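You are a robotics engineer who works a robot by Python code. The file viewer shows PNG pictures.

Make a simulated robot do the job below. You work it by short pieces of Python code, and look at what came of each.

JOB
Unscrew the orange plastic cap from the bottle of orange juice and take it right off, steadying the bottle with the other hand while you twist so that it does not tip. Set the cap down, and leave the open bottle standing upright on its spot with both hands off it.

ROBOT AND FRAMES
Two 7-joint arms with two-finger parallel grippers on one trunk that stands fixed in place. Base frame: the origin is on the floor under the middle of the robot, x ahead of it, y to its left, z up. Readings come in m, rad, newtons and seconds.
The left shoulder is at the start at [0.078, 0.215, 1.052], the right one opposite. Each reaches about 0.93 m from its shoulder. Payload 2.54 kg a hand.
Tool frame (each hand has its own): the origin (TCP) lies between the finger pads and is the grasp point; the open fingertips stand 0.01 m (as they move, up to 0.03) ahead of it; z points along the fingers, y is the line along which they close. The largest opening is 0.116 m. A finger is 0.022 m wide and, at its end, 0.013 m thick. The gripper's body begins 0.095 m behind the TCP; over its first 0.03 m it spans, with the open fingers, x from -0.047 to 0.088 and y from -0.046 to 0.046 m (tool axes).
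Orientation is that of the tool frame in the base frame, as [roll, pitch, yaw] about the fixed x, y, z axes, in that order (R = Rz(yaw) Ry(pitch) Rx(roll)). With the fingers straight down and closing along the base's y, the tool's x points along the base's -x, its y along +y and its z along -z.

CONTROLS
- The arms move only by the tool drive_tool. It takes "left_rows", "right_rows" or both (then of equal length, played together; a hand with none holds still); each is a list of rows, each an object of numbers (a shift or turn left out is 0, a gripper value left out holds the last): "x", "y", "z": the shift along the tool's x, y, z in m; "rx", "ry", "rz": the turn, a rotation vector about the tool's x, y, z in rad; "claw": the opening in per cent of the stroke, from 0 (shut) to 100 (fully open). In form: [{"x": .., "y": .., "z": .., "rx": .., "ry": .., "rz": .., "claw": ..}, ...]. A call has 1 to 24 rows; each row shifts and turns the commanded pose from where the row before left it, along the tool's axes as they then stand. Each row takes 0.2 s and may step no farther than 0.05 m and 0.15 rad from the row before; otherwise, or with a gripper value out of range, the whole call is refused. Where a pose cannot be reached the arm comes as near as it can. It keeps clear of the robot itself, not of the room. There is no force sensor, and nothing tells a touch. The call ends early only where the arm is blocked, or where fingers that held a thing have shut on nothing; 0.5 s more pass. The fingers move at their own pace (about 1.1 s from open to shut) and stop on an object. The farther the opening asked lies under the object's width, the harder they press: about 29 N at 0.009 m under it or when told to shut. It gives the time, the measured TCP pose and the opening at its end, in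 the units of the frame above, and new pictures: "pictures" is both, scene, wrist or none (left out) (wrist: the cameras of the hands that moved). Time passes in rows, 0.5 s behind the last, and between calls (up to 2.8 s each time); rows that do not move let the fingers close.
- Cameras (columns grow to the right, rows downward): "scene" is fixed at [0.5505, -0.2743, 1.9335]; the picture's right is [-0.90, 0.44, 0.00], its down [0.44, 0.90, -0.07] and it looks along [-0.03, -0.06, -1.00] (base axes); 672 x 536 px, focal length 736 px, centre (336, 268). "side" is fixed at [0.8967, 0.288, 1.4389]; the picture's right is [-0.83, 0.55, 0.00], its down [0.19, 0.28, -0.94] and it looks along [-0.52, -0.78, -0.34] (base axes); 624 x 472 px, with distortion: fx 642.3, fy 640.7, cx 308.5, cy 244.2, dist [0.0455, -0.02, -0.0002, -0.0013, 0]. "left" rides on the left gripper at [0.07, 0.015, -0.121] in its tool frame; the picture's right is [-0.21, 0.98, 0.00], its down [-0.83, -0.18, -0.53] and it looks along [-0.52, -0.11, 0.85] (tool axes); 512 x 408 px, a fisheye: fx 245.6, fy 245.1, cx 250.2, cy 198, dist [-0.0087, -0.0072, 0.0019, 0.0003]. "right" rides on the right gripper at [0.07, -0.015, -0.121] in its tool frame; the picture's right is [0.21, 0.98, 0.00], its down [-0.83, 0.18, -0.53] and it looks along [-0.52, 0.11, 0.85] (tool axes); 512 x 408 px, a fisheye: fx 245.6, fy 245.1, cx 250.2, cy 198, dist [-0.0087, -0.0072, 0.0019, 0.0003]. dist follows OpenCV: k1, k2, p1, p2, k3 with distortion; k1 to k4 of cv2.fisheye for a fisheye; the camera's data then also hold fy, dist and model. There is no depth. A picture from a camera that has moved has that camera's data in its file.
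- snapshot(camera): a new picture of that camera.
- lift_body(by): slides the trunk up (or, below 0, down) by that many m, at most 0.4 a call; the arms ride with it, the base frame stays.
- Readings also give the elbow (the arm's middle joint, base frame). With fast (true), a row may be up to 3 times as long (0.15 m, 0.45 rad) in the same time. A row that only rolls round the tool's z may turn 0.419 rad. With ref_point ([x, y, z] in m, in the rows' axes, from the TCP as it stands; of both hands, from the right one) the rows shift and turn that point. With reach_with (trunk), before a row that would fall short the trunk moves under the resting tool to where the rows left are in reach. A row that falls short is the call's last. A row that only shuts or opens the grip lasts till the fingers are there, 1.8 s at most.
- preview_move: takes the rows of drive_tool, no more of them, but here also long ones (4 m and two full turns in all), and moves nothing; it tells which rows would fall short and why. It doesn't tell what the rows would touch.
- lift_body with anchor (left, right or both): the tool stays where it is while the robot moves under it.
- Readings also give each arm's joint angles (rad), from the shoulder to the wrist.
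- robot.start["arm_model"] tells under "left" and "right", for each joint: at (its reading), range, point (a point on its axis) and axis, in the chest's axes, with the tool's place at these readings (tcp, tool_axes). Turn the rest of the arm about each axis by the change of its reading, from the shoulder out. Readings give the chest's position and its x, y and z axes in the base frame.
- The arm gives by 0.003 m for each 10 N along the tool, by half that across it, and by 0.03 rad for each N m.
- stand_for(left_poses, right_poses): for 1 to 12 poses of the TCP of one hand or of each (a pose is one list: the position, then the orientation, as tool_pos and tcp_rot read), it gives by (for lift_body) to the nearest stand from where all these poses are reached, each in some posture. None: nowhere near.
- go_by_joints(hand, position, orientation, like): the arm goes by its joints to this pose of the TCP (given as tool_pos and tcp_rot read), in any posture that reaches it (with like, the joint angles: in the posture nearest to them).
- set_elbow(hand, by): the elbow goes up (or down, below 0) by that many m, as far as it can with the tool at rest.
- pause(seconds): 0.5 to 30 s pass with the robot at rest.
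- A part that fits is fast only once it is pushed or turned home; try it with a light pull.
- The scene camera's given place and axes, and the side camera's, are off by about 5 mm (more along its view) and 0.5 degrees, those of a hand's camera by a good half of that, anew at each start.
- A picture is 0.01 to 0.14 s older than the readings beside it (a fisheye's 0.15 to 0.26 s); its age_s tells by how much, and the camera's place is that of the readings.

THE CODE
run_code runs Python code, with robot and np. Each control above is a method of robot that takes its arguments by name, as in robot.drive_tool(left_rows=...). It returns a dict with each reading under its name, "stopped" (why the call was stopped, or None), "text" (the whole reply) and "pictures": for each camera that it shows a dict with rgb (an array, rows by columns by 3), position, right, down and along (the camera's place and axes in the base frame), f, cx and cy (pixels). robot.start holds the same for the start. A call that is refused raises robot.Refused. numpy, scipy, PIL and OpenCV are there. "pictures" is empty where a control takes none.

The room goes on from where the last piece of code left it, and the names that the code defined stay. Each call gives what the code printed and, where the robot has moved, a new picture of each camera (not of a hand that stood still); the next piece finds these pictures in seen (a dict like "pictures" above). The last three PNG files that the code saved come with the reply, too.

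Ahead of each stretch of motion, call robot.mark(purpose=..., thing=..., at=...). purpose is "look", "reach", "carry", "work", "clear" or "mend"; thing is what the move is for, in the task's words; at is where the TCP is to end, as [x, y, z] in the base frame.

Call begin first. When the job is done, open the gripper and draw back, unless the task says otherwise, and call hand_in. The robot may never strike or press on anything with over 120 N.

Request:
begin()

```text
The code runs in /workdir/runs/start0.
clock: 0.0
left_tool_pos: [0.4798, -0.0302, 1.2542]
left_tcp_rot: [-3.139, 0.001, 3.141]
left_grip_width: 0.1161
left_joint angles: [2.501, 0.024, -1.801, 0.871, 2.435, -2.011, 0.935]
left_elbow: [0.2904, 0.2024, 1.3288]
right_tool_pos: [0.3693, -0.4147, 1.2542]
right_tcp_rot: [-3.141, 0.001, 3.14]
right_grip_width: 0.1161
right_joint angles: [2.525, -0.305, 1.531, 1.36, 0.677, 2.011, 1.854]
right_elbow: [0.2722, -0.1279, 1.331]
trunk travel left (down, up): [-0.289, 0.0]
chest position: [0.0474, 0.0, 1.0523]
chest axes: [[1.0, 0.0, 0.0], [0.0, 1.0, 0.0], [0.0, 0.0, 1.0]]
at 0 s; pictures: scene, right, left, side
```

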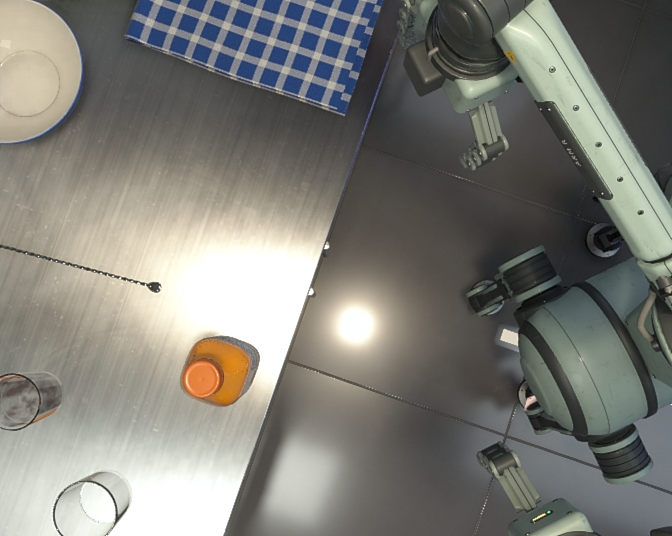

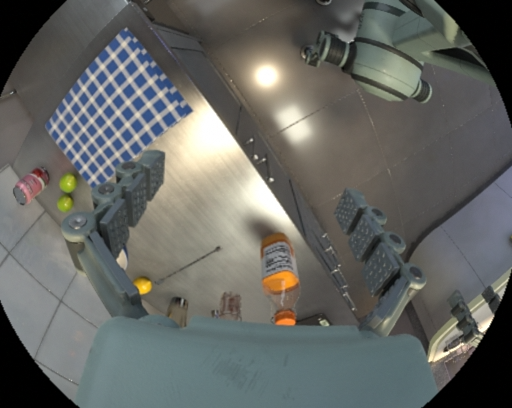

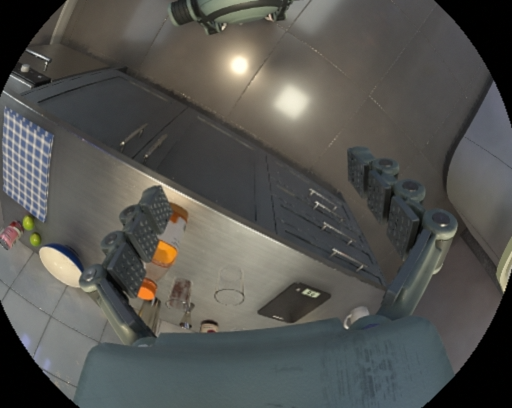

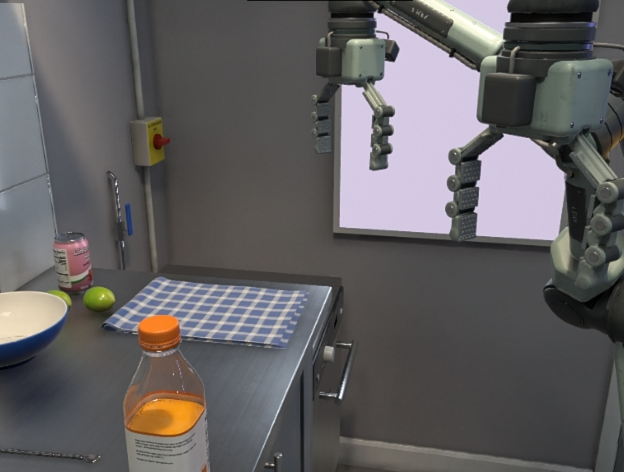

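```python
import cv2
from PIL import Image
S=robot.start
print(S.keys())
for k,v in S.items():
    if k not in('pictures','text'): print(k,v)
for k,p in S['pictures'].items():
    print(k,{a:b for a,b in p.items() if a!='rgb'})
def crop(p,box,s,name):
    im=Image.fromarray(np.asarray(p['rgb']).astype(np.uint8)).crop(box)
    im=im.resize((im.width*s,im.height*s),Image.BICUBIC); im.save(name)
P0=S['pictures']
crop(P0['scene'],(160,310,300,430),7,'a.png')
crop(P0['side'],(100,300,240,472),6,'b.png')
crop(P0['right'],(230,210,350,340),7,'c.png')
```

```text
dict_keys(['stopped', 'text', 'clock', 'left_tool_pos', 'left_tcp_rot', 'left_grip_width', 'left_joint angles', 'left_elbow', 'right_tool_pos', 'right_tcp_rot', 'right_grip_width', 'right_joint angles', 'right_elbow', 'trunk travel left (down, up)', 'chest position', 'chest axes', 'pictures', 'arm_model'])
stopped None
clock 0.0
left_tool_pos [0.4798, -0.0302, 1.2542]
left_tcp_rot [-3.139, 0.001, 3.141]
left_grip_width 0.1161
left_joint angles [2.501, 0.024, -1.801, 0.871, 2.435, -2.011, 0.935]
left_elbow [0.2904, 0.2024, 1.3288]
right_tool_pos [0.3693, -0.4147, 1.2542]
right_tcp_rot [-3.141, 0.001, 3.14]
right_grip_width 0.1161
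right_joint angles [2.525, -0.305, 1.531, 1.36, 0.677, 2.011, 1.854]
right_elbow [0.2722, -0.1279, 1.331]
trunk travel left (down, up) [-0.289, 0.0]
chest position [0.0474, 0.0, 1.0523]
chest axes [[1.0, 0.0, 0.0], [0.0, 1.0, 0.0], [0.0, 0.0, 1.0]]
arm_model {'left': {'at': [2.50018, 0.02531, -1.8017, 0.87074, 2.43543, -2.0101, 0.93602], 'range': [[-1.15192, 2.96706], [-0.40143, 2.56563], [-2.56563, 2.56563], [0.03491, 2.51327], [-2.86234, 2.86234], [-2.00713, 2.00713], [-3.00197, 3.00197]], 'point': [[0.03, 0.1506, 0.0], [0.03, 0.215, 0.0], [0.0928, 0.2176, 0.0841], [0.2433, 0.2044, 0.278], [0.3083, 0.1381, 0.3382], [0.4324, -0.0303, 0.4367], [0.4325, -0.0303, 0.3817]], 'axis': [[0.0, -1.0, 0.0], [-0.8013, 0.0, 0.5983], [-0.5981, -0.0252, -0.801], [0.7765, 0.2288, -0.5871], [-0.5368, 0.7281, -0.4263], [-0.8049, -0.5934, 0.0001], [-0.0006, 0.001, 1.0]], 'slides': [False, False, False, False, False, False, False], 'tcp': [0.4326, -0.0305, 0.2017], 'tool_axes': [[-1.0, -0.0006, -0.0006], [-0.0006, 1.0, -0.001], [0.0006, -0.001, -1.0]]}, 'right': {'at': [2.52549, -0.30491, 1.53013, 1.35979, 0.67771, 2.00992, 1.85354], 'range': [[-1.15192, 2.96706], [-0.40143, 2.56563], [-2.56563, 2.56563], [0.03491, 2.51327], [-2.86234, 2.86234], [-2.00713, 2.00713], [-3.00197, 3.00197]], 'point': [[0.03, -0.1506, 0.0], [0.03, -0.215, 0.0], [0.0879, -0.1835, 0.0817], [0.2257, -0.129, 0.2778], [0.2634, -0.2137, 0.3382], [0.3218, -0.4146, 0.4366], [0.3218, -0.4146, 0.3816]], 'axis': [[0.0, -1.0, 0.0], [0.8161, 0.0, -0.5779], [0.5512, 0.3002, 0.7785], [0.8225, -0.0388, -0.5674], [0.2525, -0.8691, 0.4254], [0.9603, 0.279, 0.0001], [0.0001, -0.0002, -1.0]], 'slides': [False, False, False, False, False, False, False], 'tcp': [0.3218, -0.4147, 0.2016], 'tool_axes': [[-1.0, 0.0, -0.0001], [0.0, 1.0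, -0.0002], [0.0001, -0.0002, -1.0]]}}
scene {'position': array([ 0.5505, -0.2743,  1.9335]), 'right': array([-0.8973,  0.4415,  0.    ]), 'down': array([ 0.4405,  0.8952, -0.0681]), 'along': array([-0.03  , -0.0611, -0.9977]), 'f': 736.3, 'cx': 336.0, 'cy': 268.0, 'age_s': 0.114}
right {'position': array([ 0.3002, -0.4317,  1.3752]), 'right': array([-2.150e-01,  9.766e-01, -6.000e-04]), 'down': array([0.8259, 0.1822, 0.5337]), 'along': array([ 0.5213,  0.1142, -0.8457]), 'f': 245.6, 'cx': 250.2, 'cy': 198.0, 'fy': 245.1, 'dist': array([-0.0087, -0.0072,  0.0019,  0.0003]), 'model': 'fisheye', 'age_s': 0.204}
left {'position': array([ 0.411 , -0.0159,  1.375 ]), 'right': array([ 2.148e-01,  9.766e-01, -9.000e-04]), 'down': array([ 0.8254, -0.1811,  0.5348]), 'along': array([ 0.5221, -0.1156, -0.845 ]), 'f': 245.6, 'cx': 250.2, 'cy': 198.0, 'fy': 245.1, 'dist': array([-0.0087, -0.0072,  0.0019,  0.0003]), 'model': 'fisheye', 'age_s': 0.182}
side {'position': array([0.8967, 0.288 , 1.4389]), 'right': array([-0.8343,  0.5513,  0.    ]), 'down': array([ 0.1872,  0.2833, -0.9406]), 'along': array([-0.5186, -0.7847, -0.3396]), 'f': 642.3, 'cx': 308.5, 'cy': 244.2, 'fy': 640.7, 'dist': array([ 0.0455, -0.02  , -0.0002, -0.0013,  0.    ]), 'model': 'radial', 'age_s': 0.11}
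at 0 s; pictures: a.png, b.png, c.png
```

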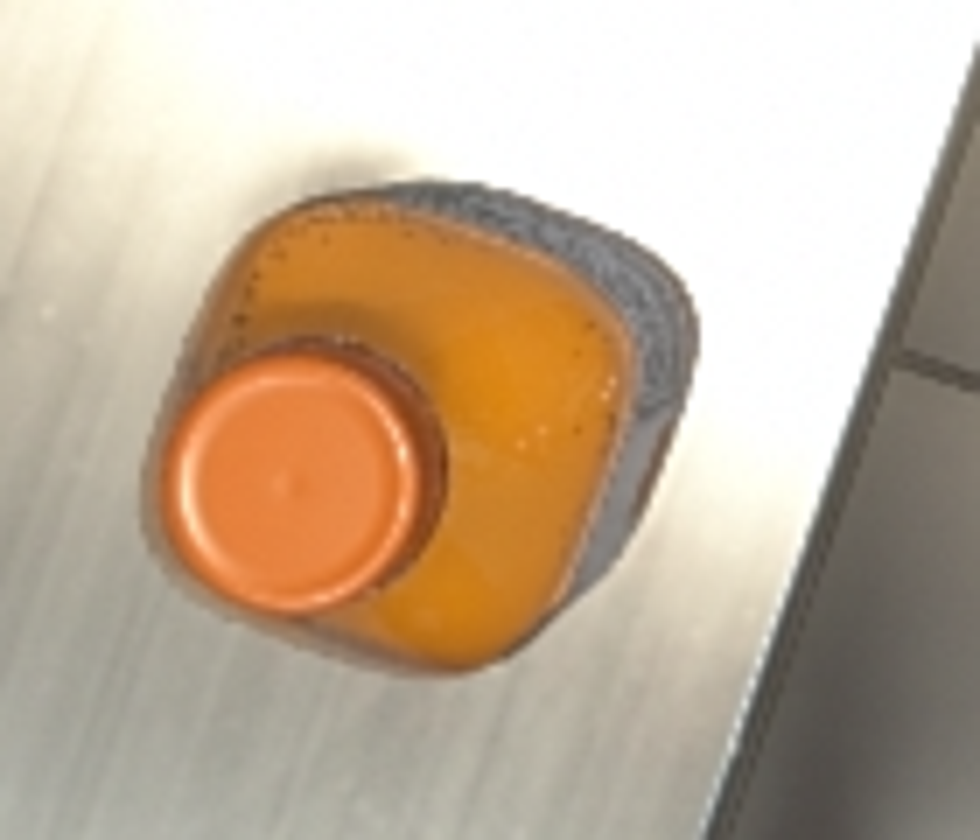

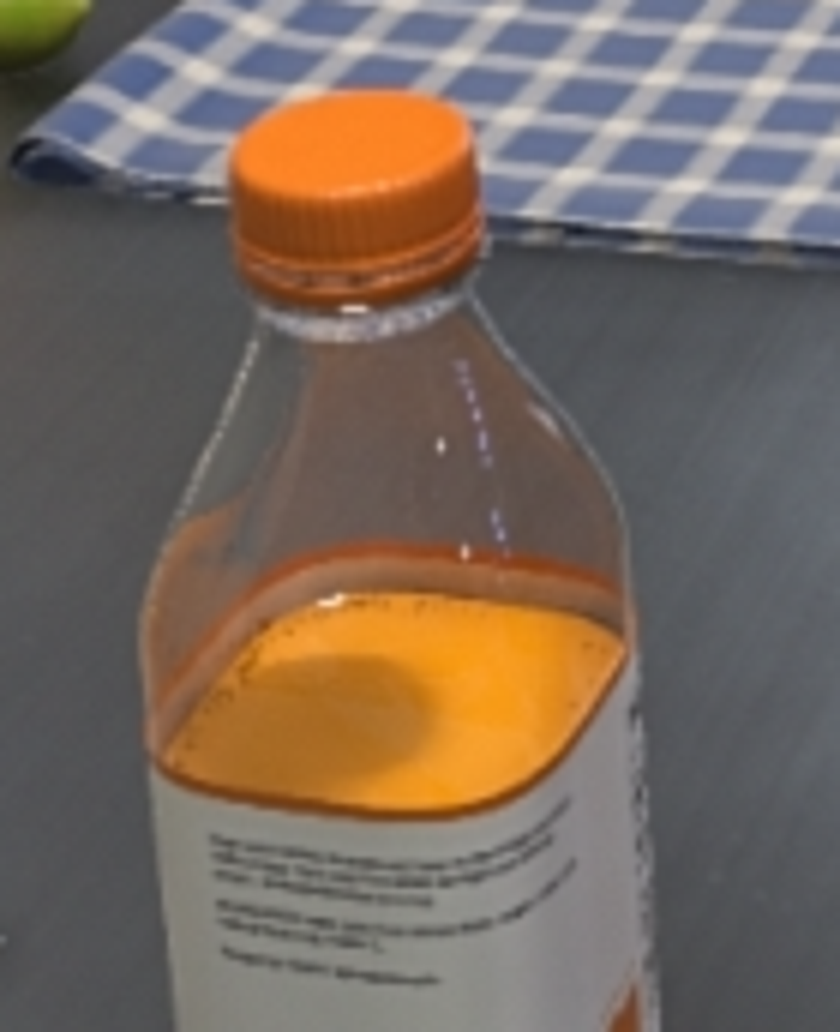

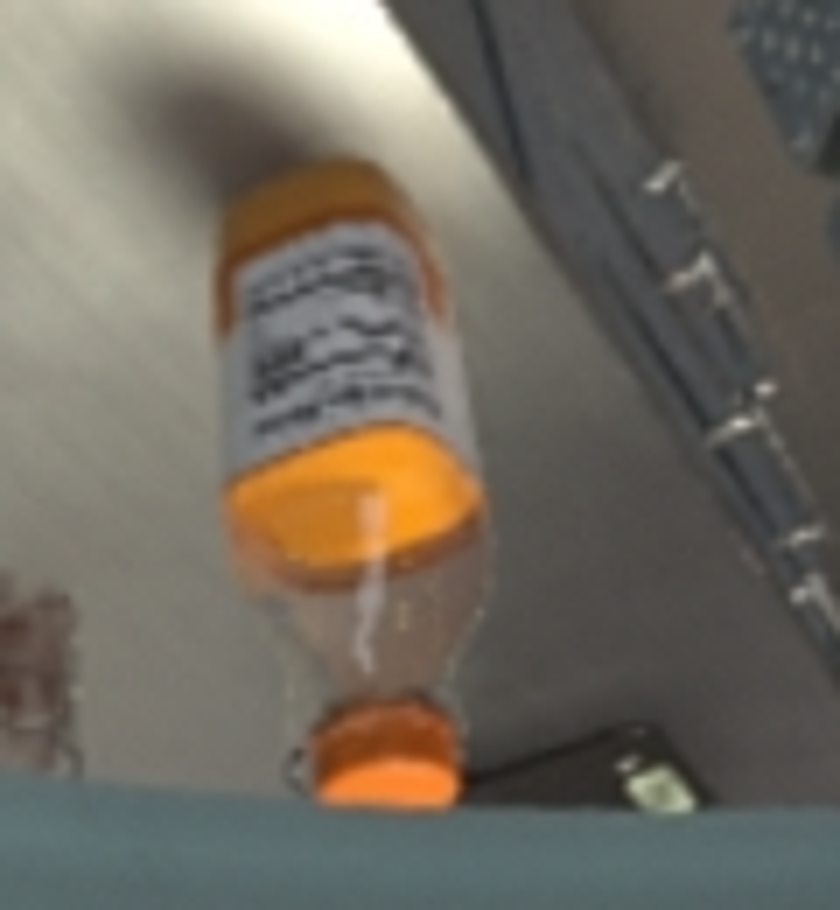

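```python
from scipy.spatial.transform import Rotation as Rot
def KD(p):
    return np.array([[p['f'],0,p['cx']],[0,p.get('fy',p['f']),p['cy']],[0,0,1.]])
def ray(p,u,v):
    K=KD(p); pt=np.array([[[u,v]]],float)
    m=p.get('model')
    if m=='fisheye': x=cv2.fisheye.undistortPoints(pt,K,np.array(p['dist'],float))[0,0]
    elif m: x=cv2.undistortPoints(pt,K,np.array(p['dist'],float))[0,0]
    else: x=np.array([(u-p['cx'])/p['f'],(v-p['cy'])/p['f']])
    d=x[0]*np.array(p['right'])+x[1]*np.array(p['down'])+np.array(p['along'])
    return np.array(p['position']),d/np.linalg.norm(d)
def proj(p,X):
    X=np.atleast_2d(np.array(X,float))-p['position']
    c=np.stack([X@p['right'],X@p['down'],X@p['along']],1)
    K=KD(p); m=p.get('model')
    if m=='fisheye':
        r=np.hypot(c[:,0],c[:,1]); th=np.arctan2(r,c[:,2]); k=p['dist']
        td=th*(1+k[0]*th**2+k[1]*th**4+k[2]*th**6+k[3]*th**8)
        return np.stack([K[0,0]*td*c[:,0]/r+K[0,2],K[1,1]*td*c[:,1]/r+K[1,2]],1)
    d=np.array(p['dist'],float) if m else np.zeros(5)
    return cv2.projectPoints(c,np.zeros(3),np.zeros(3),K,d)[0][:,0]
def tri(rs):
    A=np.zeros((3,3));b=np.zeros(3)
    for o,d in rs:
        M=np.eye(3)-np.outer(d,d);A+=M;b+=M@o
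    X=np.linalg.solve(A,b)
    return X,[round(float(np.linalg.norm(np.cross(X-o,d))),4) for o,d in rs]
def onz(p,u,v,z):
    o,d=ray(p,u,v); return o+d*(z-o[2])/d[2]
sc,sd,cl,cr=P0['scene'],P0['side'],P0['left'],P0['right']
print('cap',tri([ray(sc,160+288/7-.5,310+484/7-.5),ray(sd,100+352/6-.5,300+143/6-.5)]))
print('cap',tri([ray(sc,160+288/7-.5,310+484/7-.5),ray(sd,100+352/6-.5,300+143/6-.5),ray(cr,230+388/7-.5,210+792/7-.5)]))
print('spoon end',tri([ray(sc,155,287),ray(sd,95,458),ray(cr,218,249)]))
print('towel',tri([ray(sc,345,114),ray(sd,287,348),ray(cr,193,112)]))
print('towel',tri([ray(sc,126,37),ray(sd,103,327)]))
crop(P0['left'],(110,170,270,340),6,'a.png')
crop(P0['scene'],(0,0,672,536),2,'b.png')
crop(P0['side'],(300,0,624,300),4,'c.png')
```

```text
cap (array([ 0.70511317, -0.27924163,  1.14589496]), [0.0027, 0.0027])
cap (array([ 0.70459474, -0.2775932 ,  1.14566155]), [0.0041, 0.0017, 0.0028])
spoon end (array([ 0.75325238, -0.41933154,  0.91567193]), [0.005, 0.0051, 0.0022])
towel (array([ 0.41258211, -0.51903996,  0.91905584]), [0.0057, 0.006, 0.0039])
towel (array([ 0.63924975, -0.75985404,  0.91761128]), [0.0027, 0.0027])
at 0 s; pictures: a.png, b.png, c.png
```

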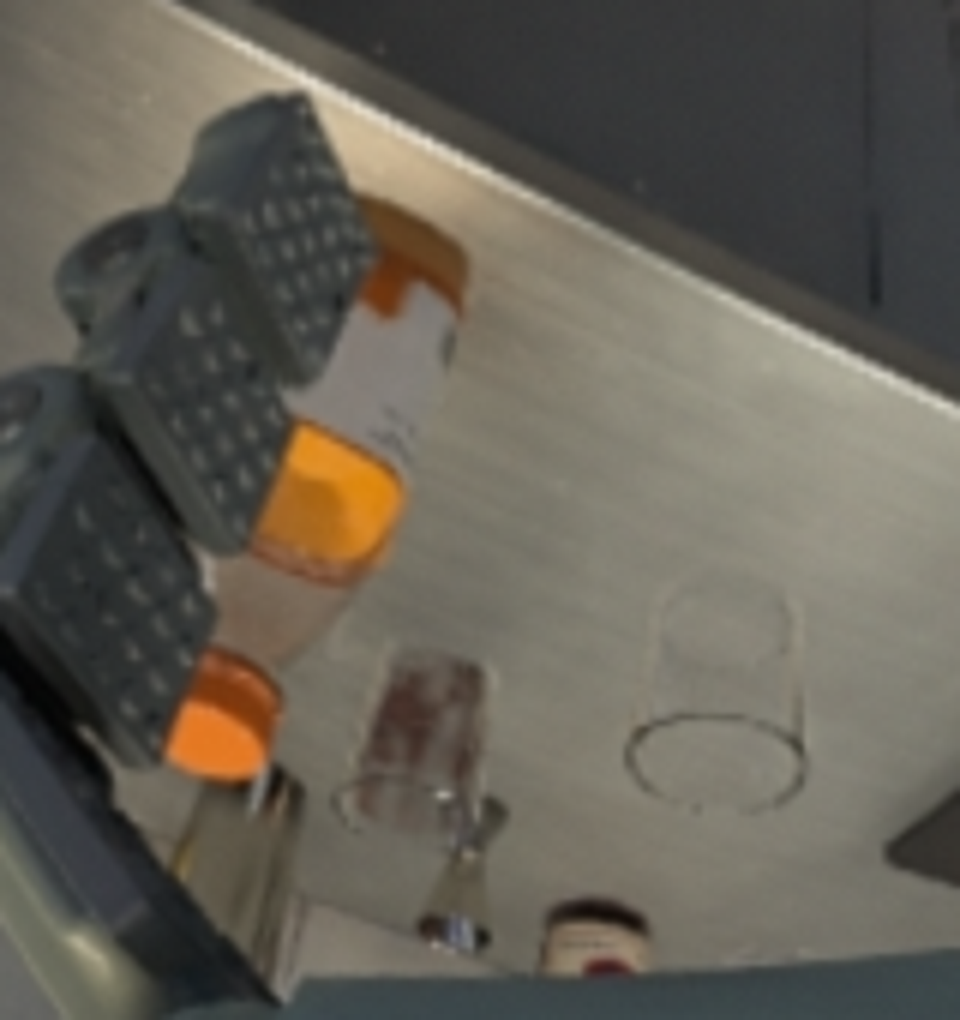

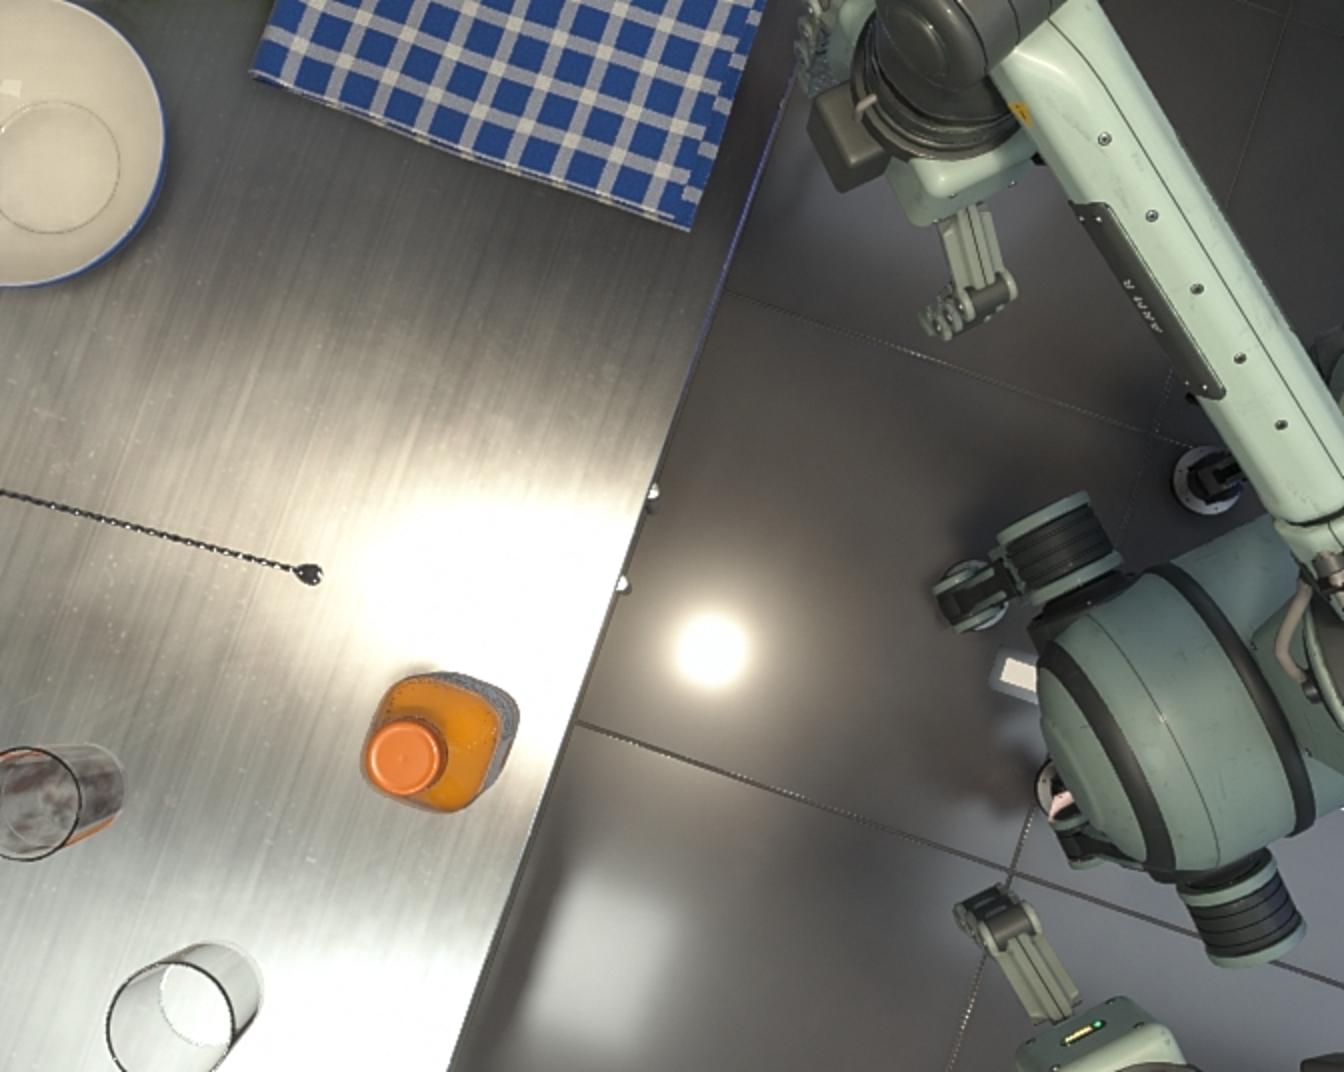

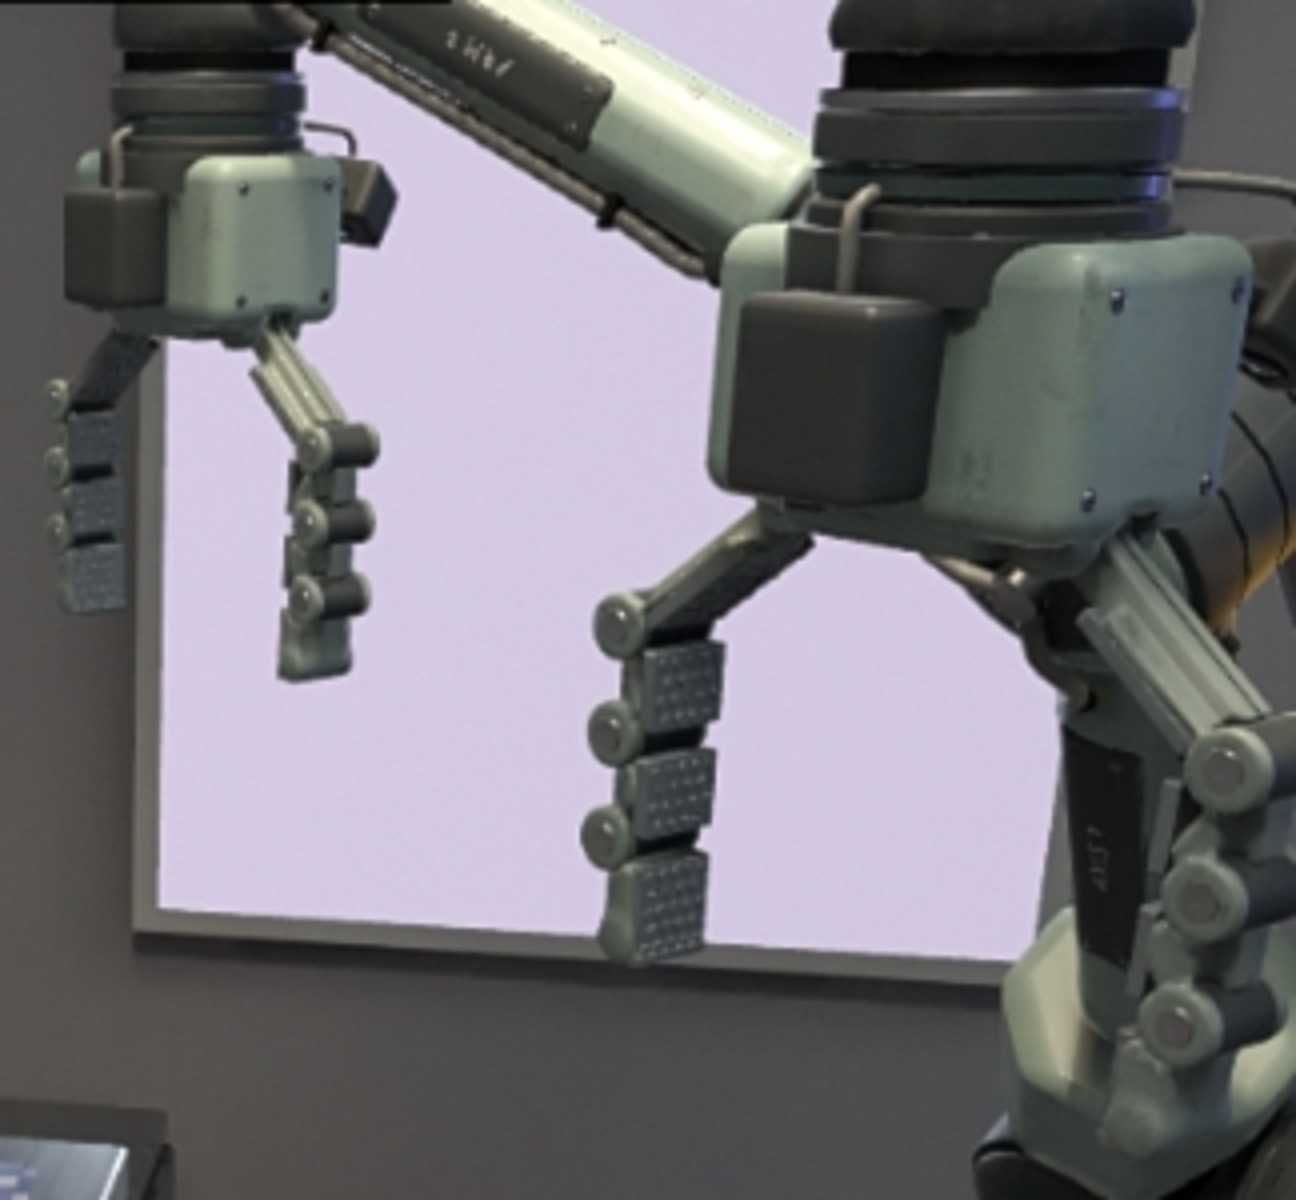

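```python
from scipy.optimize import least_squares
from PIL import ImageDraw
def ortho(p,z,c,half=0.06,n=720):
    g=np.linspace(-half,half,n); X,Y=np.meshgrid(c[0]+g,c[1]-g)
    uv=proj(p,np.stack([X.ravel(),Y.ravel(),np.full(X.size,z)],1)).reshape(n,n,2).astype(np.float32)
    return cv2.remap(np.asarray(p['rgb']).astype(np.uint8),uv[...,0],uv[...,1],cv2.INTER_CUBIC)
print('juice',tri([ray(sc,160+412/7-.5,310+432/7-.5),ray(sd,100+393/6-.5,300+700/6-.5)]))
print('juice',tri([ray(cr,230+353/7-.5,210+500/7-.5),ray(sd,100+393/6-.5,300+700/6-.5)]))
ims=[ortho(p,1.052,(0.705,-0.278),n=500) for p in (sc,sd,cr,cl)]
for im in ims:
    cv2.line(im,(250,0),(250,499),(0,255,0),1);cv2.line(im,(0,250),(499,250),(0,255,0),1)
Image.fromarray(np.vstack([np.hstack(ims[:2]),np.hstack(ims[2:])])).save('a.png')
im=ortho(sc,0.912,(0.65,-0.3),half=0.45,n=900)
for i in range(0,900,100):
    cv2.line(im,(i,0),(i,899),(0,255,0),1); cv2.putText(im,'%.1f'%(0.2+i/1000),(i+2,12),0,0.45,(255,0,0))
    cv2.line(im,(0,i+50),(899,i+50),(0,255,0),1); cv2.putText(im,'%.1f'%(0.1-i/1000),(2,i+48),0,0.45,(255,0,0))
Image.fromarray(im).save('b.png')
print(onz(sc,225,530,.912),onz(sc,360,150,.912))
AM=S['arm_model']; CH=np.array(S['chest position'])
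def fk(h,q,full=False):
    m=AM[h]; R=np.eye(3); t=np.zeros(3); pts=[]
    for i in range(7):
        a=np.array(m['axis'][i]);a/=np.linalg.norm(a);p=np.array(m['point'][i])
        pts.append(R@p+t+CH)
        Ri=Rot.from_rotvec(a*(q[i]-m['at'][i])).as_matrix()
        t=t+R@(p-Ri@p); R=R@Ri
    pos=R@np.array(m['tcp'])+t+CH; Rt=R@np.array(m['tool_axes']).T
    return (pos,Rt,pts) if full else (pos,Rt)
for q4 in (0.035,0.1,0.2,0.3,0.4,0.5,0.6):
    q=list(AM['right']['at']);q[3]=q4
    pts=fk('right',q,True)[2]; print(q4,np.linalg.norm(pts[5]-pts[1]))
print(robot.stand_for(right_poses=[[0.705,-0.278,1.155,np.pi,0,np.pi]]))
```

```text
juice (array([ 0.7049869 , -0.27913185,  1.036722  ]), [0.0015, 0.0015])
juice (array([ 0.70426224, -0.27637933,  1.03790787]), [0.0001, 0.0001])
[ 0.81240507 -0.08349663  0.912     ] [ 0.41608959 -0.47116464  0.912     ]
0.035 0.6905737060721899
0.1 0.6911191299987459
0.2 0.6905332660763573
0.3 0.6882217847450902
0.4 0.684190467110973
0.5 0.6784493957759586
0.6 0.6710129298187448
{'stopped': None, 'text': 'by: None', 'by': None, 'pictures': {}}
at 0 s; pictures: scene, side, a.png, b.png
```

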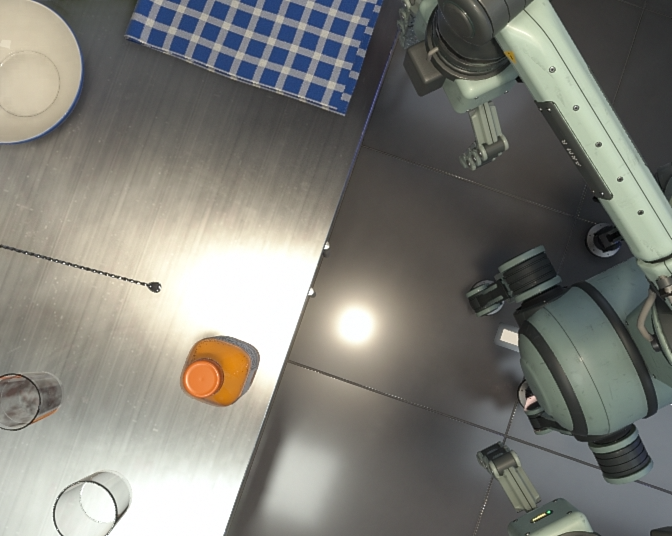

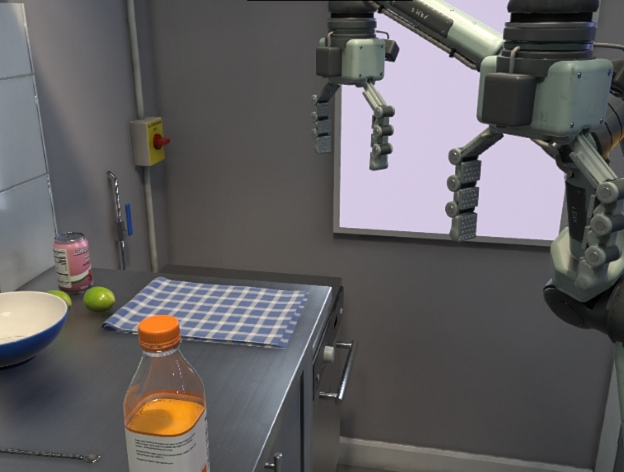

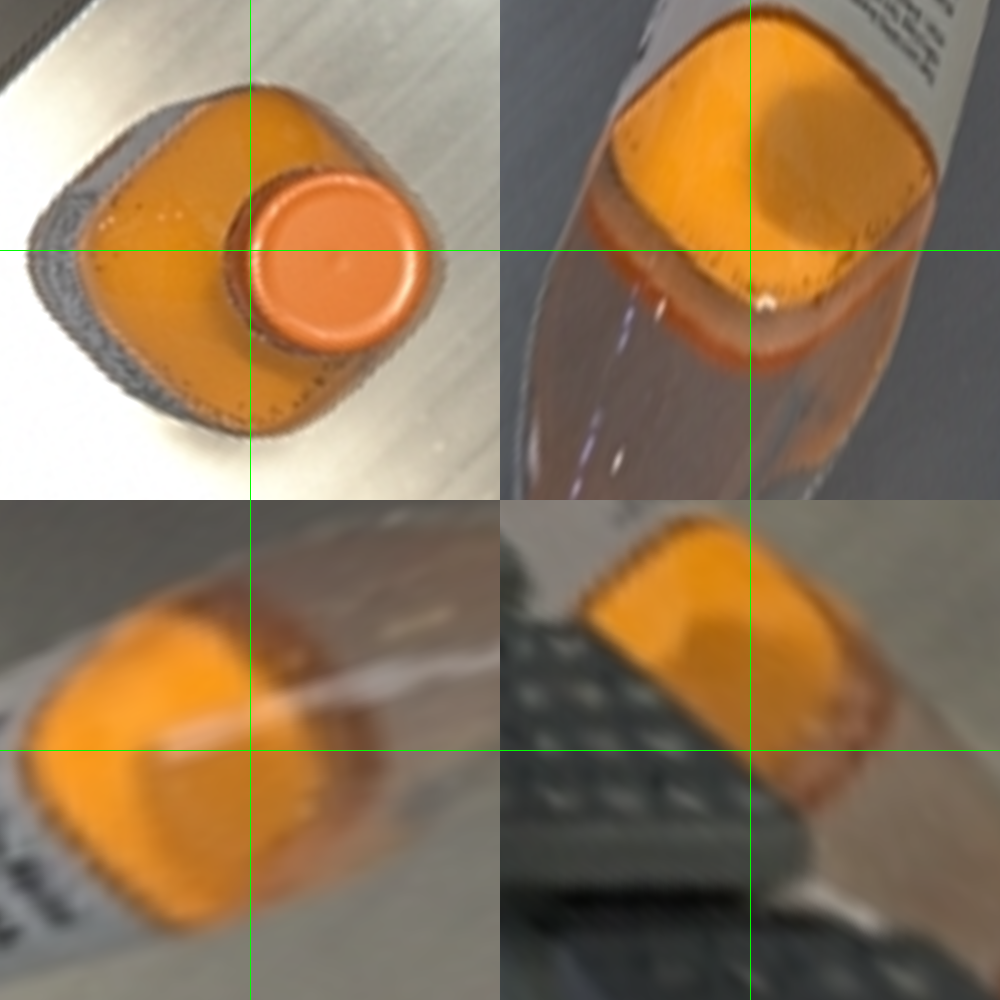

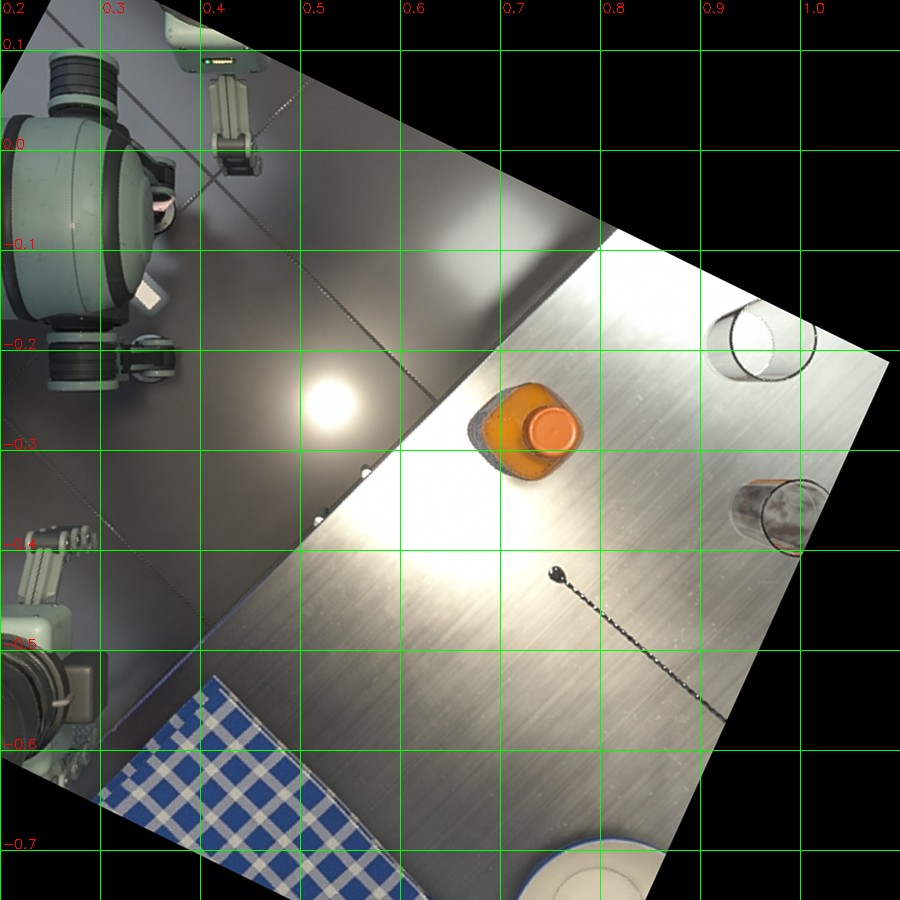

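```python
# bottle yaw from the juice outline in the side view
im=ortho(sd,1.0375,(0.705,-0.278),n=600); hsv=cv2.cvtColor(im,cv2.COLOR_RGB2HSV)
m=((hsv[...,1]>165)&(hsv[...,0]>12)&(hsv[...,2]>140)).astype(np.uint8)
m=cv2.morphologyEx(m,cv2.MORPH_OPEN,np.ones((9,9)))
c=max(cv2.findContours(m,0,1)[0],key=cv2.contourArea); cv2.drawContours(im,[c],0,(0,255,0),1)
pts=(c[:,0]-299.5)*np.array([1,-1])*0.0002
def res(p):
    d=pts-p[:2];ca,sa=np.cos(p[2]),np.sin(p[2]);u=d@[ca,sa];v=d@[-sa,ca]
    return (abs(u)**p[4]+abs(v)**p[4])**(1/p[4])-p[3]
r=least_squares(res,[0,0,0.8,0.035,3.5],loss='soft_l1',f_scale=0.0005);print(r.x,np.degrees(r.x[2]))
Image.fromarray(np.hstack([im,ortho(sc,1.045,(0.705,-0.278),n=600)])).save('a.png')
def Rlean(az,lean):
    # az: direction (deg) from the TCP toward the wrist; camera underneath
    a=np.radians(az);l=np.radians(lean);u=np.array([np.cos(a),np.sin(a),0]);Z=np.array([0,0,1.])
    z=-(np.sin(l)*u+np.cos(l)*Z); x=np.cos(l)*u-np.sin(l)*Z
    return np.stack([x,np.cross(z,x),z],1)
def mkrows(p0,R0,poses):
    rows=[]
    for ps in poses:
        p,R=ps[0],ps[1]
        d=R0.T@(np.array(p)-p0); w=Rot.from_matrix(R0.T@R).as_rotvec()
        row=dict(x=d[0],y=d[1],z=d[2],rx=w[0],ry=w[1],rz=w[2])
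        if len(ps)>2 and ps[2] is not None: row['claw']=ps[2]
        rows.append({k:float(v) for k,v in row.items()}); p0,R0=np.array(p),R
    return rows
def pose(r,h): return np.array(r[h+'_tool_pos']),Rot.from_euler('xyz',r[h+'_tcp_rot']).as_matrix()
C=np.array([0.705,-0.278,1.146])
for lean in (15,20,25,30,40):
  for half in (60,70,78):
    ps=[]
    for az in np.linspace(174-half,174+half,13):
        R=Rlean(az,lean); ps.append((C+[0,0,-0.004]-R[:,2]*0.018,R))
    d=[np.linalg.norm(p-R[:,2]*0.235-np.array([0.0774,-0.215,1.0523])) for p,R in ps]
    r=robot.preview_move(right_rows=mkrows(*pose(S,'right'),ps))
    print(lean,half,round(d[0],3),round(d[-1],3),r['text'][:330])
print(r.keys())
R=Rlean(138,90)
print(robot.preview_move(left_rows=mkrows(*pose(S,'left'),[(np.array([.705,-.278,1.02])-R[:,2]*0.1,R),(np.array([.705,-.278,1.02]),R)]))['text'])
```

```text
[-2.22115920e-03  3.91931043e-04  7.76771528e-01  3.26493692e-02
  3.18601164e+00] 44.50573020603306
15 60 0.688 0.687 right hand would fall short: row 1, 2, 3, 4, 5, 6 (row 1: the arm would meet the robot's body; short by 0.165 m and 0.524 rad; another posture of the arm reaches the last pose; with reach_with the robot looks for a place from which the rows are in reach)
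15 70 0.697 0.697 right hand would fall short: row 1, 2, 3, 4, 5, 6, 13 (row 1: the arm would meet the robot's body; short by 0.184 m and 0.646 rad; no clear posture reaches the last pose from here; it does with the tool turned by [-0.105, -0.227, -0.07] rad about the base axes; with reach_with the robot looks for a place from which the rows are 
15 78 0.705 0.704 right hand would fall short: row 1, 2, 3, 4, 5, 6, 13 (row 1: the arm would meet the robot's body; short by 0.196 m and 0.768 rad; no clear posture reaches the last pose from here; it does with the tool turned by [-0.157, -0.489, -0.14] rad about the base axes; with reach_with the robot looks for a place from which the rows are 
20 60 0.677 0.676 right hand would fall short: row 1, 2, 3, 4, 5, 6 (row 1: the arm would meet the robot's body; short by 0.172 m and 0.559 rad; another posture of the arm reaches the last pose; with reach_with the robot looks for a place from which the rows are in reach)
20 70 0.69 0.689 right hand would fall short: row 1, 2, 3, 4, 5, 6 (row 1: joint 2, 7 at its end (1 is at the shoulder); short by 0.19 m and 0.681 rad; another posture of the arm reaches the last pose; with reach_with the robot looks for a place from which the rows are in reach)
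20 78 0.7 0.7 right hand would fall short: row 1, 2, 3, 4, 5, 6, 13 (row 1: the arm would meet the robot's body; short by 0.263 m and 1.047 rad; no clear posture reaches the last pose from here; it does with the tool turned by [-0.07, -0.227, -0.087] rad about the base axes; with reach_with the robot looks for a place from which the rows are 
25 60 0.666 0.666 right hand would fall short: row 1, 2, 3, 4, 5, 6 (row 1: joint 2, 7 at its end (1 is at the shoulder); short by 0.176 m and 0.576 rad; another posture of the arm reaches the last pose; with reach_with the robot looks for a place from which the rows are in reach)
25 70 0.682 0.681 right hand would fall short: row 1, 2, 3, 4, 5, 6 (row 1: joint 2, 7 at its end (1 is at the shoulder); short by 0.194 m and 0.716 rad; another posture of the arm reaches the last pose; with reach_with the robot looks for a place from which the rows are in reach)
25 78 0.695 0.695 right hand would fall short: row 1, 2, 3, 4, 5, 6 (row 1: the arm would meet the robot's body; short by 0.286 m and 1.152 rad; no clear posture reaches the last pose from here; it does with the tool turned by [-0.07, -0.227, -0.105] rad about the base axes; with reach_with the robot looks for a place from which the rows are in r
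30 60 0.656 0.655 right hand would fall short: row 1, 2, 3, 4, 5, 6, 7, 8 (row 1: the arm would meet the robot's body; short by 0.274 m and 0.908 rad; another posture of the arm reaches the last pose; with reach_with the robot looks for a place from which the rows are in reach)
30 70 0.675 0.674 right hand would fall short: row 1, 2, 3, 4, 5, 6, 7, 8 (row 1: the arm would meet the robot's body; short by 0.279 m and 1.047 rad; another posture of the arm reaches the last pose; with reach_with the robot looks for a place from which the rows are in reach)
30 78 0.69 0.689 right hand would fall short: row 1, 2, 3, 4, 5, 6, 7, 8 (row 1: the arm would meet the robot's body; short by 0.283 m and 1.152 rad; another posture of the arm reaches the last pose; with reach_with the robot looks for a place from which the rows are in reach)
40 60 0.635 0.633 right hand would fall short: row 1, 2, 3, 4, 5, 6, 7, 8, 9, 10, 11 (row 1: the arm would meet the robot's body; short by 0.313 m and 1.1 rad; another posture of the arm reaches the last pose; with reach_with the robot looks for a place from which the rows are in reach)
40 70 0.66 0.658 right hand would fall short: row 1, 2, 3, 4, 5, 6, 7, 8, 9, 10 (row 1: the arm would meet the robot's body; short by 0.32 m and 1.239 rad; another posture of the arm reaches the last pose; with reach_with the robot looks for a place from which the rows are in reach)
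40 78 0.68 0.679 right hand would fall short: row 1, 2, 3, 4, 5, 6, 7, 8, 9, 10 (row 1: the arm would meet the robot's body; short by 0.326 m and 1.379 rad; another posture of the arm reaches the last pose; with reach_with the robot looks for a place from which the rows are in reach)
dict_keys(['stopped', 'text', 'right hand would fall short', 'pictures'])
every row is in reach
at 0 s; pictures: scene, side, a.png
```

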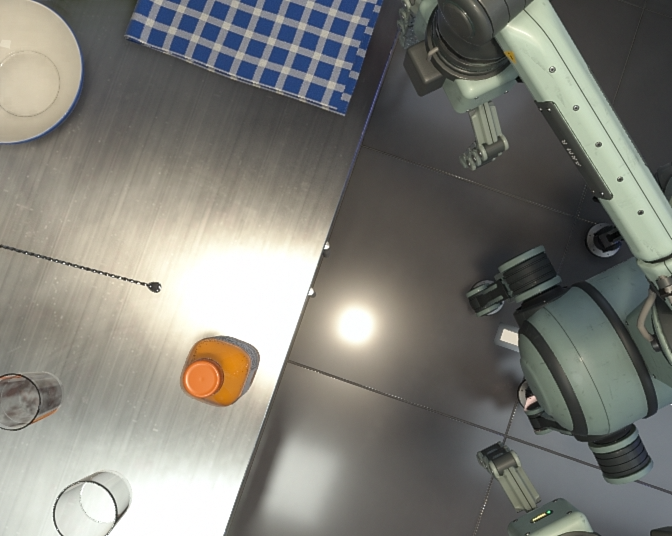

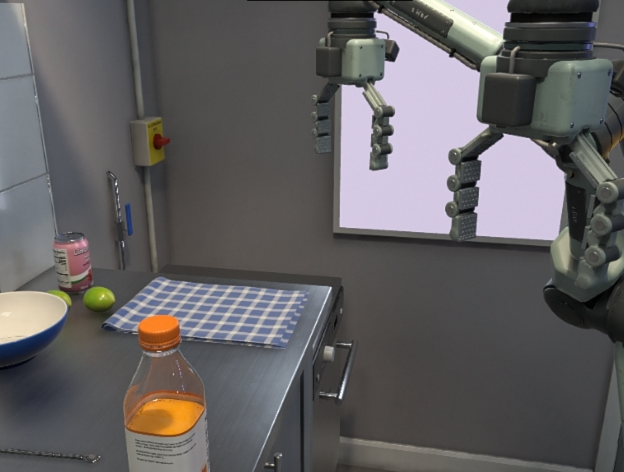

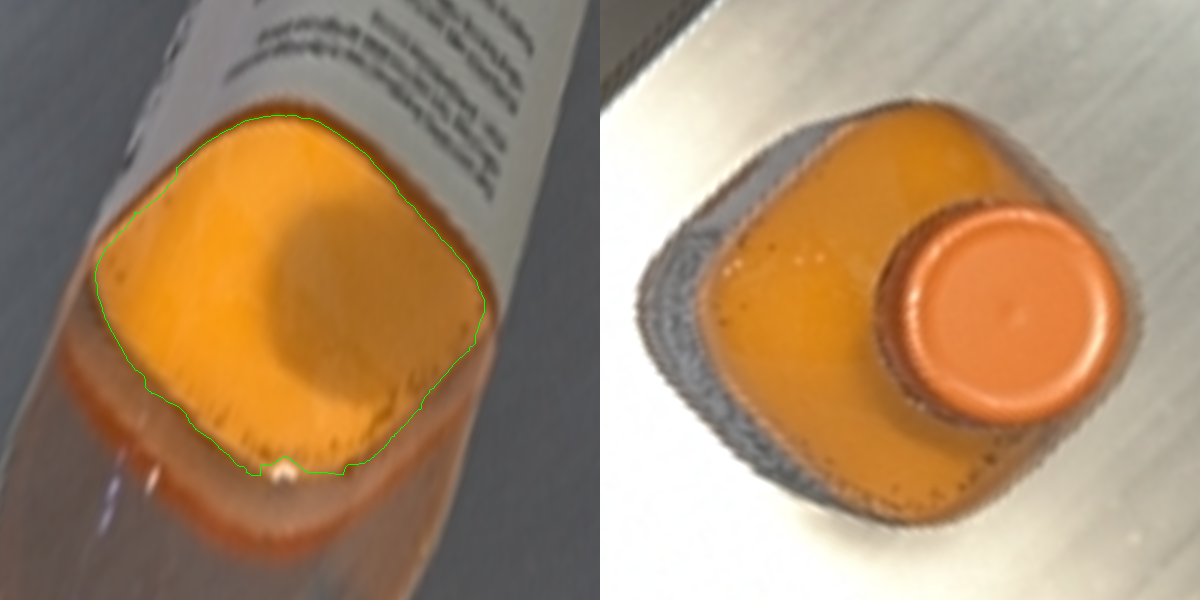

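```python
import time
def ik(h,p,R,q0,wreg=0.02,mid=0.0,marg=0.03):
    rg=np.array(AM[h]['range']);lo=rg[:,0]+marg;hi=rg[:,1]-marg
    q0=np.clip(q0,lo+1e-4,hi-1e-4)
    def f(q):
        pp,RR=fk(h,q)
        return np.r_[(pp-p)*30,Rot.from_matrix(R.T@RR).as_rotvec()*8,wreg*(q-q0),mid*((q-rg.mean(1))/(rg[:,1]-rg[:,0])*2)**3]
    r=least_squares(f,q0,bounds=(lo,hi),max_nfev=40)
    return r.x,np.linalg.norm(r.fun[:6])
Fl=np.diag([-1,-1,1.])
def cap_pose(az,lean,flip=False):
    R=Rlean(az,lean)
    if flip:R=R@Fl
    return C+[0,0,-0.004]-R[:,2]*0.018,R
np.set_printoptions(precision=4,suppress=True,linewidth=170)
rng=np.random.default_rng(0);t0=time.time()
qr=np.array(S['right_joint angles']);print(qr)
for flip in (False,True):
    sols=[]
    for i in range(14):
        rg=np.array(AM['right']['range']);q0=qr if i==0 else rng.uniform(rg[:,0],rg[:,1])
        q,e=ik('right',*cap_pose(174,28,flip),q0,0.005,0.03)
        if e<0.01 and all(np.abs(q-s).max()>0.6 for s in sols): sols.append(q)
    for s in sols:
        print('flip',flip,'mid',s.round(2),fk('right',s,True)[2][3].round(2))
        for sg in(-1,1):
            q=s
            for a in (17,34,51,68):
                q,e=ik('right',*cap_pose(174+sg*a,28,flip),q,0.03,0.02)
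            print('    ',sg,q.round(2),round(e,3),fk('right',q,True)[2][3].round(2))
print(time.time()-t0)
```

```text
[ 2.525 -0.305  1.531  1.36   0.677  2.011  1.854]
flip False mid [ 2.47 -0.37  2.25  1.15  0.95  1.27  2.68] [ 0.29 -0.1   1.3 ]
     -1 [ 1.59 -0.37  0.6   1.38  1.76  1.98  2.97] 5.402 [ 0.41 -0.1   1.08]
     1 [2.25 0.03 2.25 0.57 1.16 1.8  1.7 ] 0.0 [ 0.36 -0.24  1.26]
flip False mid [ 2.47 -0.37  2.25  1.15 -2.19 -1.27 -0.46] [ 0.29 -0.1   1.3 ]
     -1 [ 2.19 -0.32  2.1   0.56 -2.57 -1.67  1.01] 0.0 [ 0.36 -0.12  1.24]
     1 [ 2.24  0.02  2.18  0.57 -1.92 -1.82 -1.45] 0.0 [ 0.36 -0.24  1.26]
flip False mid [-0.78  2.53  1.12  1.15 -1.27  1.45 -2.58] [ 0.29 -0.4   1.26]
     -1 [-1.06  2.54  1.57  1.24 -1.79  1.94 -1.41] 2.343 [ 0.34 -0.4   1.2 ]
     1 [-1.12  2.29  1.75  1.51 -1.44  1.52 -2.97] 5.23 [ 0.3  -0.47  1.16]
flip False mid [ 2.15  0.65 -1.62  1.15 -1.55  1.63 -2.55] [ 0.32 -0.41  1.21]
     -1 [ 2.15  0.18 -1.91  0.56 -1.6   1.93 -1.67] 0.0 [ 0.37 -0.26  1.24]
     1 [ 1.75  0.78 -0.96  1.48 -1.57  1.74 -2.97] 5.152 [ 0.33 -0.45  1.11]
flip False mid [-0.78  2.53  1.12  1.15  1.87 -1.45  0.56] [ 0.29 -0.4   1.26]
     -1 [-1.06  2.54  1.57  1.24  1.35 -1.94  1.73] 2.343 [ 0.34 -0.4   1.2 ]
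     1 [-1.07  2.54  1.57  0.71  2.03 -1.74 -0.83] 0.285 [ 0.34 -0.4   1.2 ]
flip True mid [ 2.47 -0.37  2.25  1.15  0.95  1.27 -0.46] [ 0.29 -0.1   1.3 ]
     -1 [ 2.22 -0.3   2.19  0.56  0.48  1.66  1.03] 0.0 [ 0.36 -0.13  1.25]
     1 [ 2.26  0.04  2.26  0.57  1.15  1.79 -1.44] 0.0 [ 0.36 -0.24  1.26]
flip True mid [ 1.78 -0.37  0.89  1.15  2.03  1.93 -0.51] [ 0.4  -0.1   1.13]
     -1 [ 1.86 -0.27  0.77  0.56  1.76  1.98  0.87] 0.0 [ 0.4  -0.13  1.16]
     1 [ 2.09 -0.03  1.63  0.57  1.77  1.98 -1.46] 0.0 [ 0.38 -0.22  1.22]
flip True mid [ 2.03  0.65 -1.4   1.15  1.44 -1.73 -2.55] [ 0.34 -0.41  1.18]
     -1 [ 2.11  0.2  -1.77  0.56  1.4  -1.97 -1.67] 0.0 [ 0.38 -0.26  1.23]
     1 [ 1.75  0.78 -0.96  1.48  1.57 -1.74 -2.97] 5.152 [ 0.33 -0.45  1.11]
flip True mid [ 2.26  0.64 -1.82  1.15 -1.41  1.54  0.58] [ 0.31 -0.41  1.23]
     -1 [ 2.17  0.18 -1.99  0.56 -1.52  1.91  1.47] 0.0 [ 0.37 -0.26  1.24]
     1 [ 2.08  0.53 -1.58  0.57 -1.11  1.78 -0.89] 0.0 [ 0.35 -0.38  1.2 ]
flip True mid [ 2.47 -0.37  2.25  1.15 -2.19 -1.27  2.68] [ 0.29 -0.1   1.3 ]
     -1 [ 1.59 -0.37  0.6   1.38 -1.38 -1.98  2.97] 5.401 [ 0.41 -0.1   1.08]
     1 [ 2.24  0.02  2.17  0.57 -1.91 -1.82  1.69] 0.0 [ 0.36 -0.24  1.26]
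flip True mid [-0.82  2.52  1.19  1.15  1.81 -1.48 -2.57] [ 0.3  -0.4   1.25]
     -1 [-1.06  2.54  1.57  1.24  1.35 -1.94 -1.41] 2.34 [ 0.34 -0.4   1.2 ]
     1 [-1.12  2.29  1.75  1.51  1.7  -1.52 -2.97] 5.23 [ 0.3  -0.47  1.16]
flip True mid [ 1.78 -0.37  0.89  1.15 -1.11 -1.93  2.63] [ 0.4  -0.1   1.13]
     -1 [ 1.59 -0.37  0.6   1.38 -1.38 -1.98  2.97] 5.401 [ 0.41 -0.1   1.08]
     1 [ 2.09 -0.03  1.63  0.57 -1.37 -1.98  1.68] 0.0 [ 0.38 -0.22  1.22]
3.501807689666748
at 0 s; pictures: none, as the robot has not moved
```

```python
RL=Rlean(135,90); BL=np.array([.7045,-.278,1.015])
for lean,half in ((20,64),(22,68),(25,70),(28,72),(32,74),(40,78)):
    ps=[cap_pose(az,lean,True) for az in np.linspace(174-half,174+half,7)]
    ps=[(ps[0][0]-ps[0][1][:,2]*0.0+np.array([-0.07,0,0.05]),ps[0][1])]+ps+ps[-2::-1]+ps[1:]
    Rd=Rlean(215,lean)@Fl
    ps+= [(np.array([0.6,-0.43,1.17]),Rd),(np.array([0.6,-0.43,0.94]),Rd)]
    pl=[(BL-RL[:,2]*0.1,RL)]+[(BL,RL)]*(len(ps)-1)
    r=robot.preview_move(right_rows=mkrows(*pose(S,'right'),ps),left_rows=mkrows(*pose(S,'left'),pl))
    print(lean,half,len(ps),np.linalg.norm(ps[1][0]-ps[1][1][:,2]*0.235-np.array([0.0774,-0.215,1.0523])).round(3),r['text'][:330])
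q=np.array(S['left_joint angles'])
from scipy.spatial.transform import Slerp
p0,R0=pose(S,'left');sl=Slerp([0,1],Rot.from_matrix([R0,RL]))
for t in np.linspace(0,1,9):
    q,e=ik('left',p0+(BL-RL[:,2]*0.1-p0)*t,sl(t).as_matrix(),q,0.03,0.02);print(q.round(2),round(e,3),fk('left',q,True)[2][3].round(2))
q,e=ik('left',BL,RL,q,0.03,0.02);print(q.round(2),round(e,3),fk('left',q,True)[2][3].round(2))
```

```text
20 64 22 0.682 every row is in reach
22 68 22 0.684 every row is in reach
25 70 22 0.682 every row is in reach
28 72 22 0.681 right hand would fall short: row 12 (row 12: the arm would meet the robot's body; short by 0.003 m and 0.349 rad; another posture of the arm reaches the last pose; with reach_with the robot looks for a place from which the rows are in reach)
32 74 22 0.68 every row is in reach
40 78 22 0.68 right hand would fall short: row 1, 3, 4, 5, 6, 7, 8, 9, 10, 11, 12, 13, 14, 15, 16, 17, 18, 19, 20, 21, 22 (row 1: the arm would meet the robot's body; short by 0.025 m and 0.14 rad; another posture of the arm reaches the last pose; with reach_with the robot looks for a place from which the rows are in reach)
[ 2.55  0.01 -1.91  0.87  2.53 -1.98  0.89] 0.0 [0.28 0.2  1.34]
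[ 2.51  0.12 -1.79  1.12  2.35 -1.72  0.94] 0.0 [0.29 0.24 1.33]
[ 2.45  0.2  -1.71  1.35  2.15 -1.49  1.01] 0.0 [0.3  0.27 1.32]
[ 2.38  0.26 -1.68  1.54  1.92 -1.28  1.09] 0.0 [0.32 0.29 1.3 ]
[ 2.29  0.3  -1.68  1.71  1.63 -1.08  1.21] 0.0 [0.33 0.3  1.28]
[ 2.17  0.32 -1.69  1.83  1.25 -0.95  1.37] 0.0 [0.36 0.31 1.24]
[ 1.98  0.33 -1.68  1.89  0.8  -0.89  1.5 ] 0.0 [0.39 0.31 1.18]
[ 1.75  0.32 -1.65  1.87  0.34 -0.83  1.57] 0.0 [0.41 0.31 1.11]
[ 1.49  0.29 -1.59  1.77 -0.11 -0.7   1.61] 0.0 [0.42 0.3  1.03]
[ 1.48  0.04 -1.56  1.34 -0.11 -0.51  1.6 ] 0.0 [0.43 0.21 1.02]
at 0 s; pictures: scene, side
```

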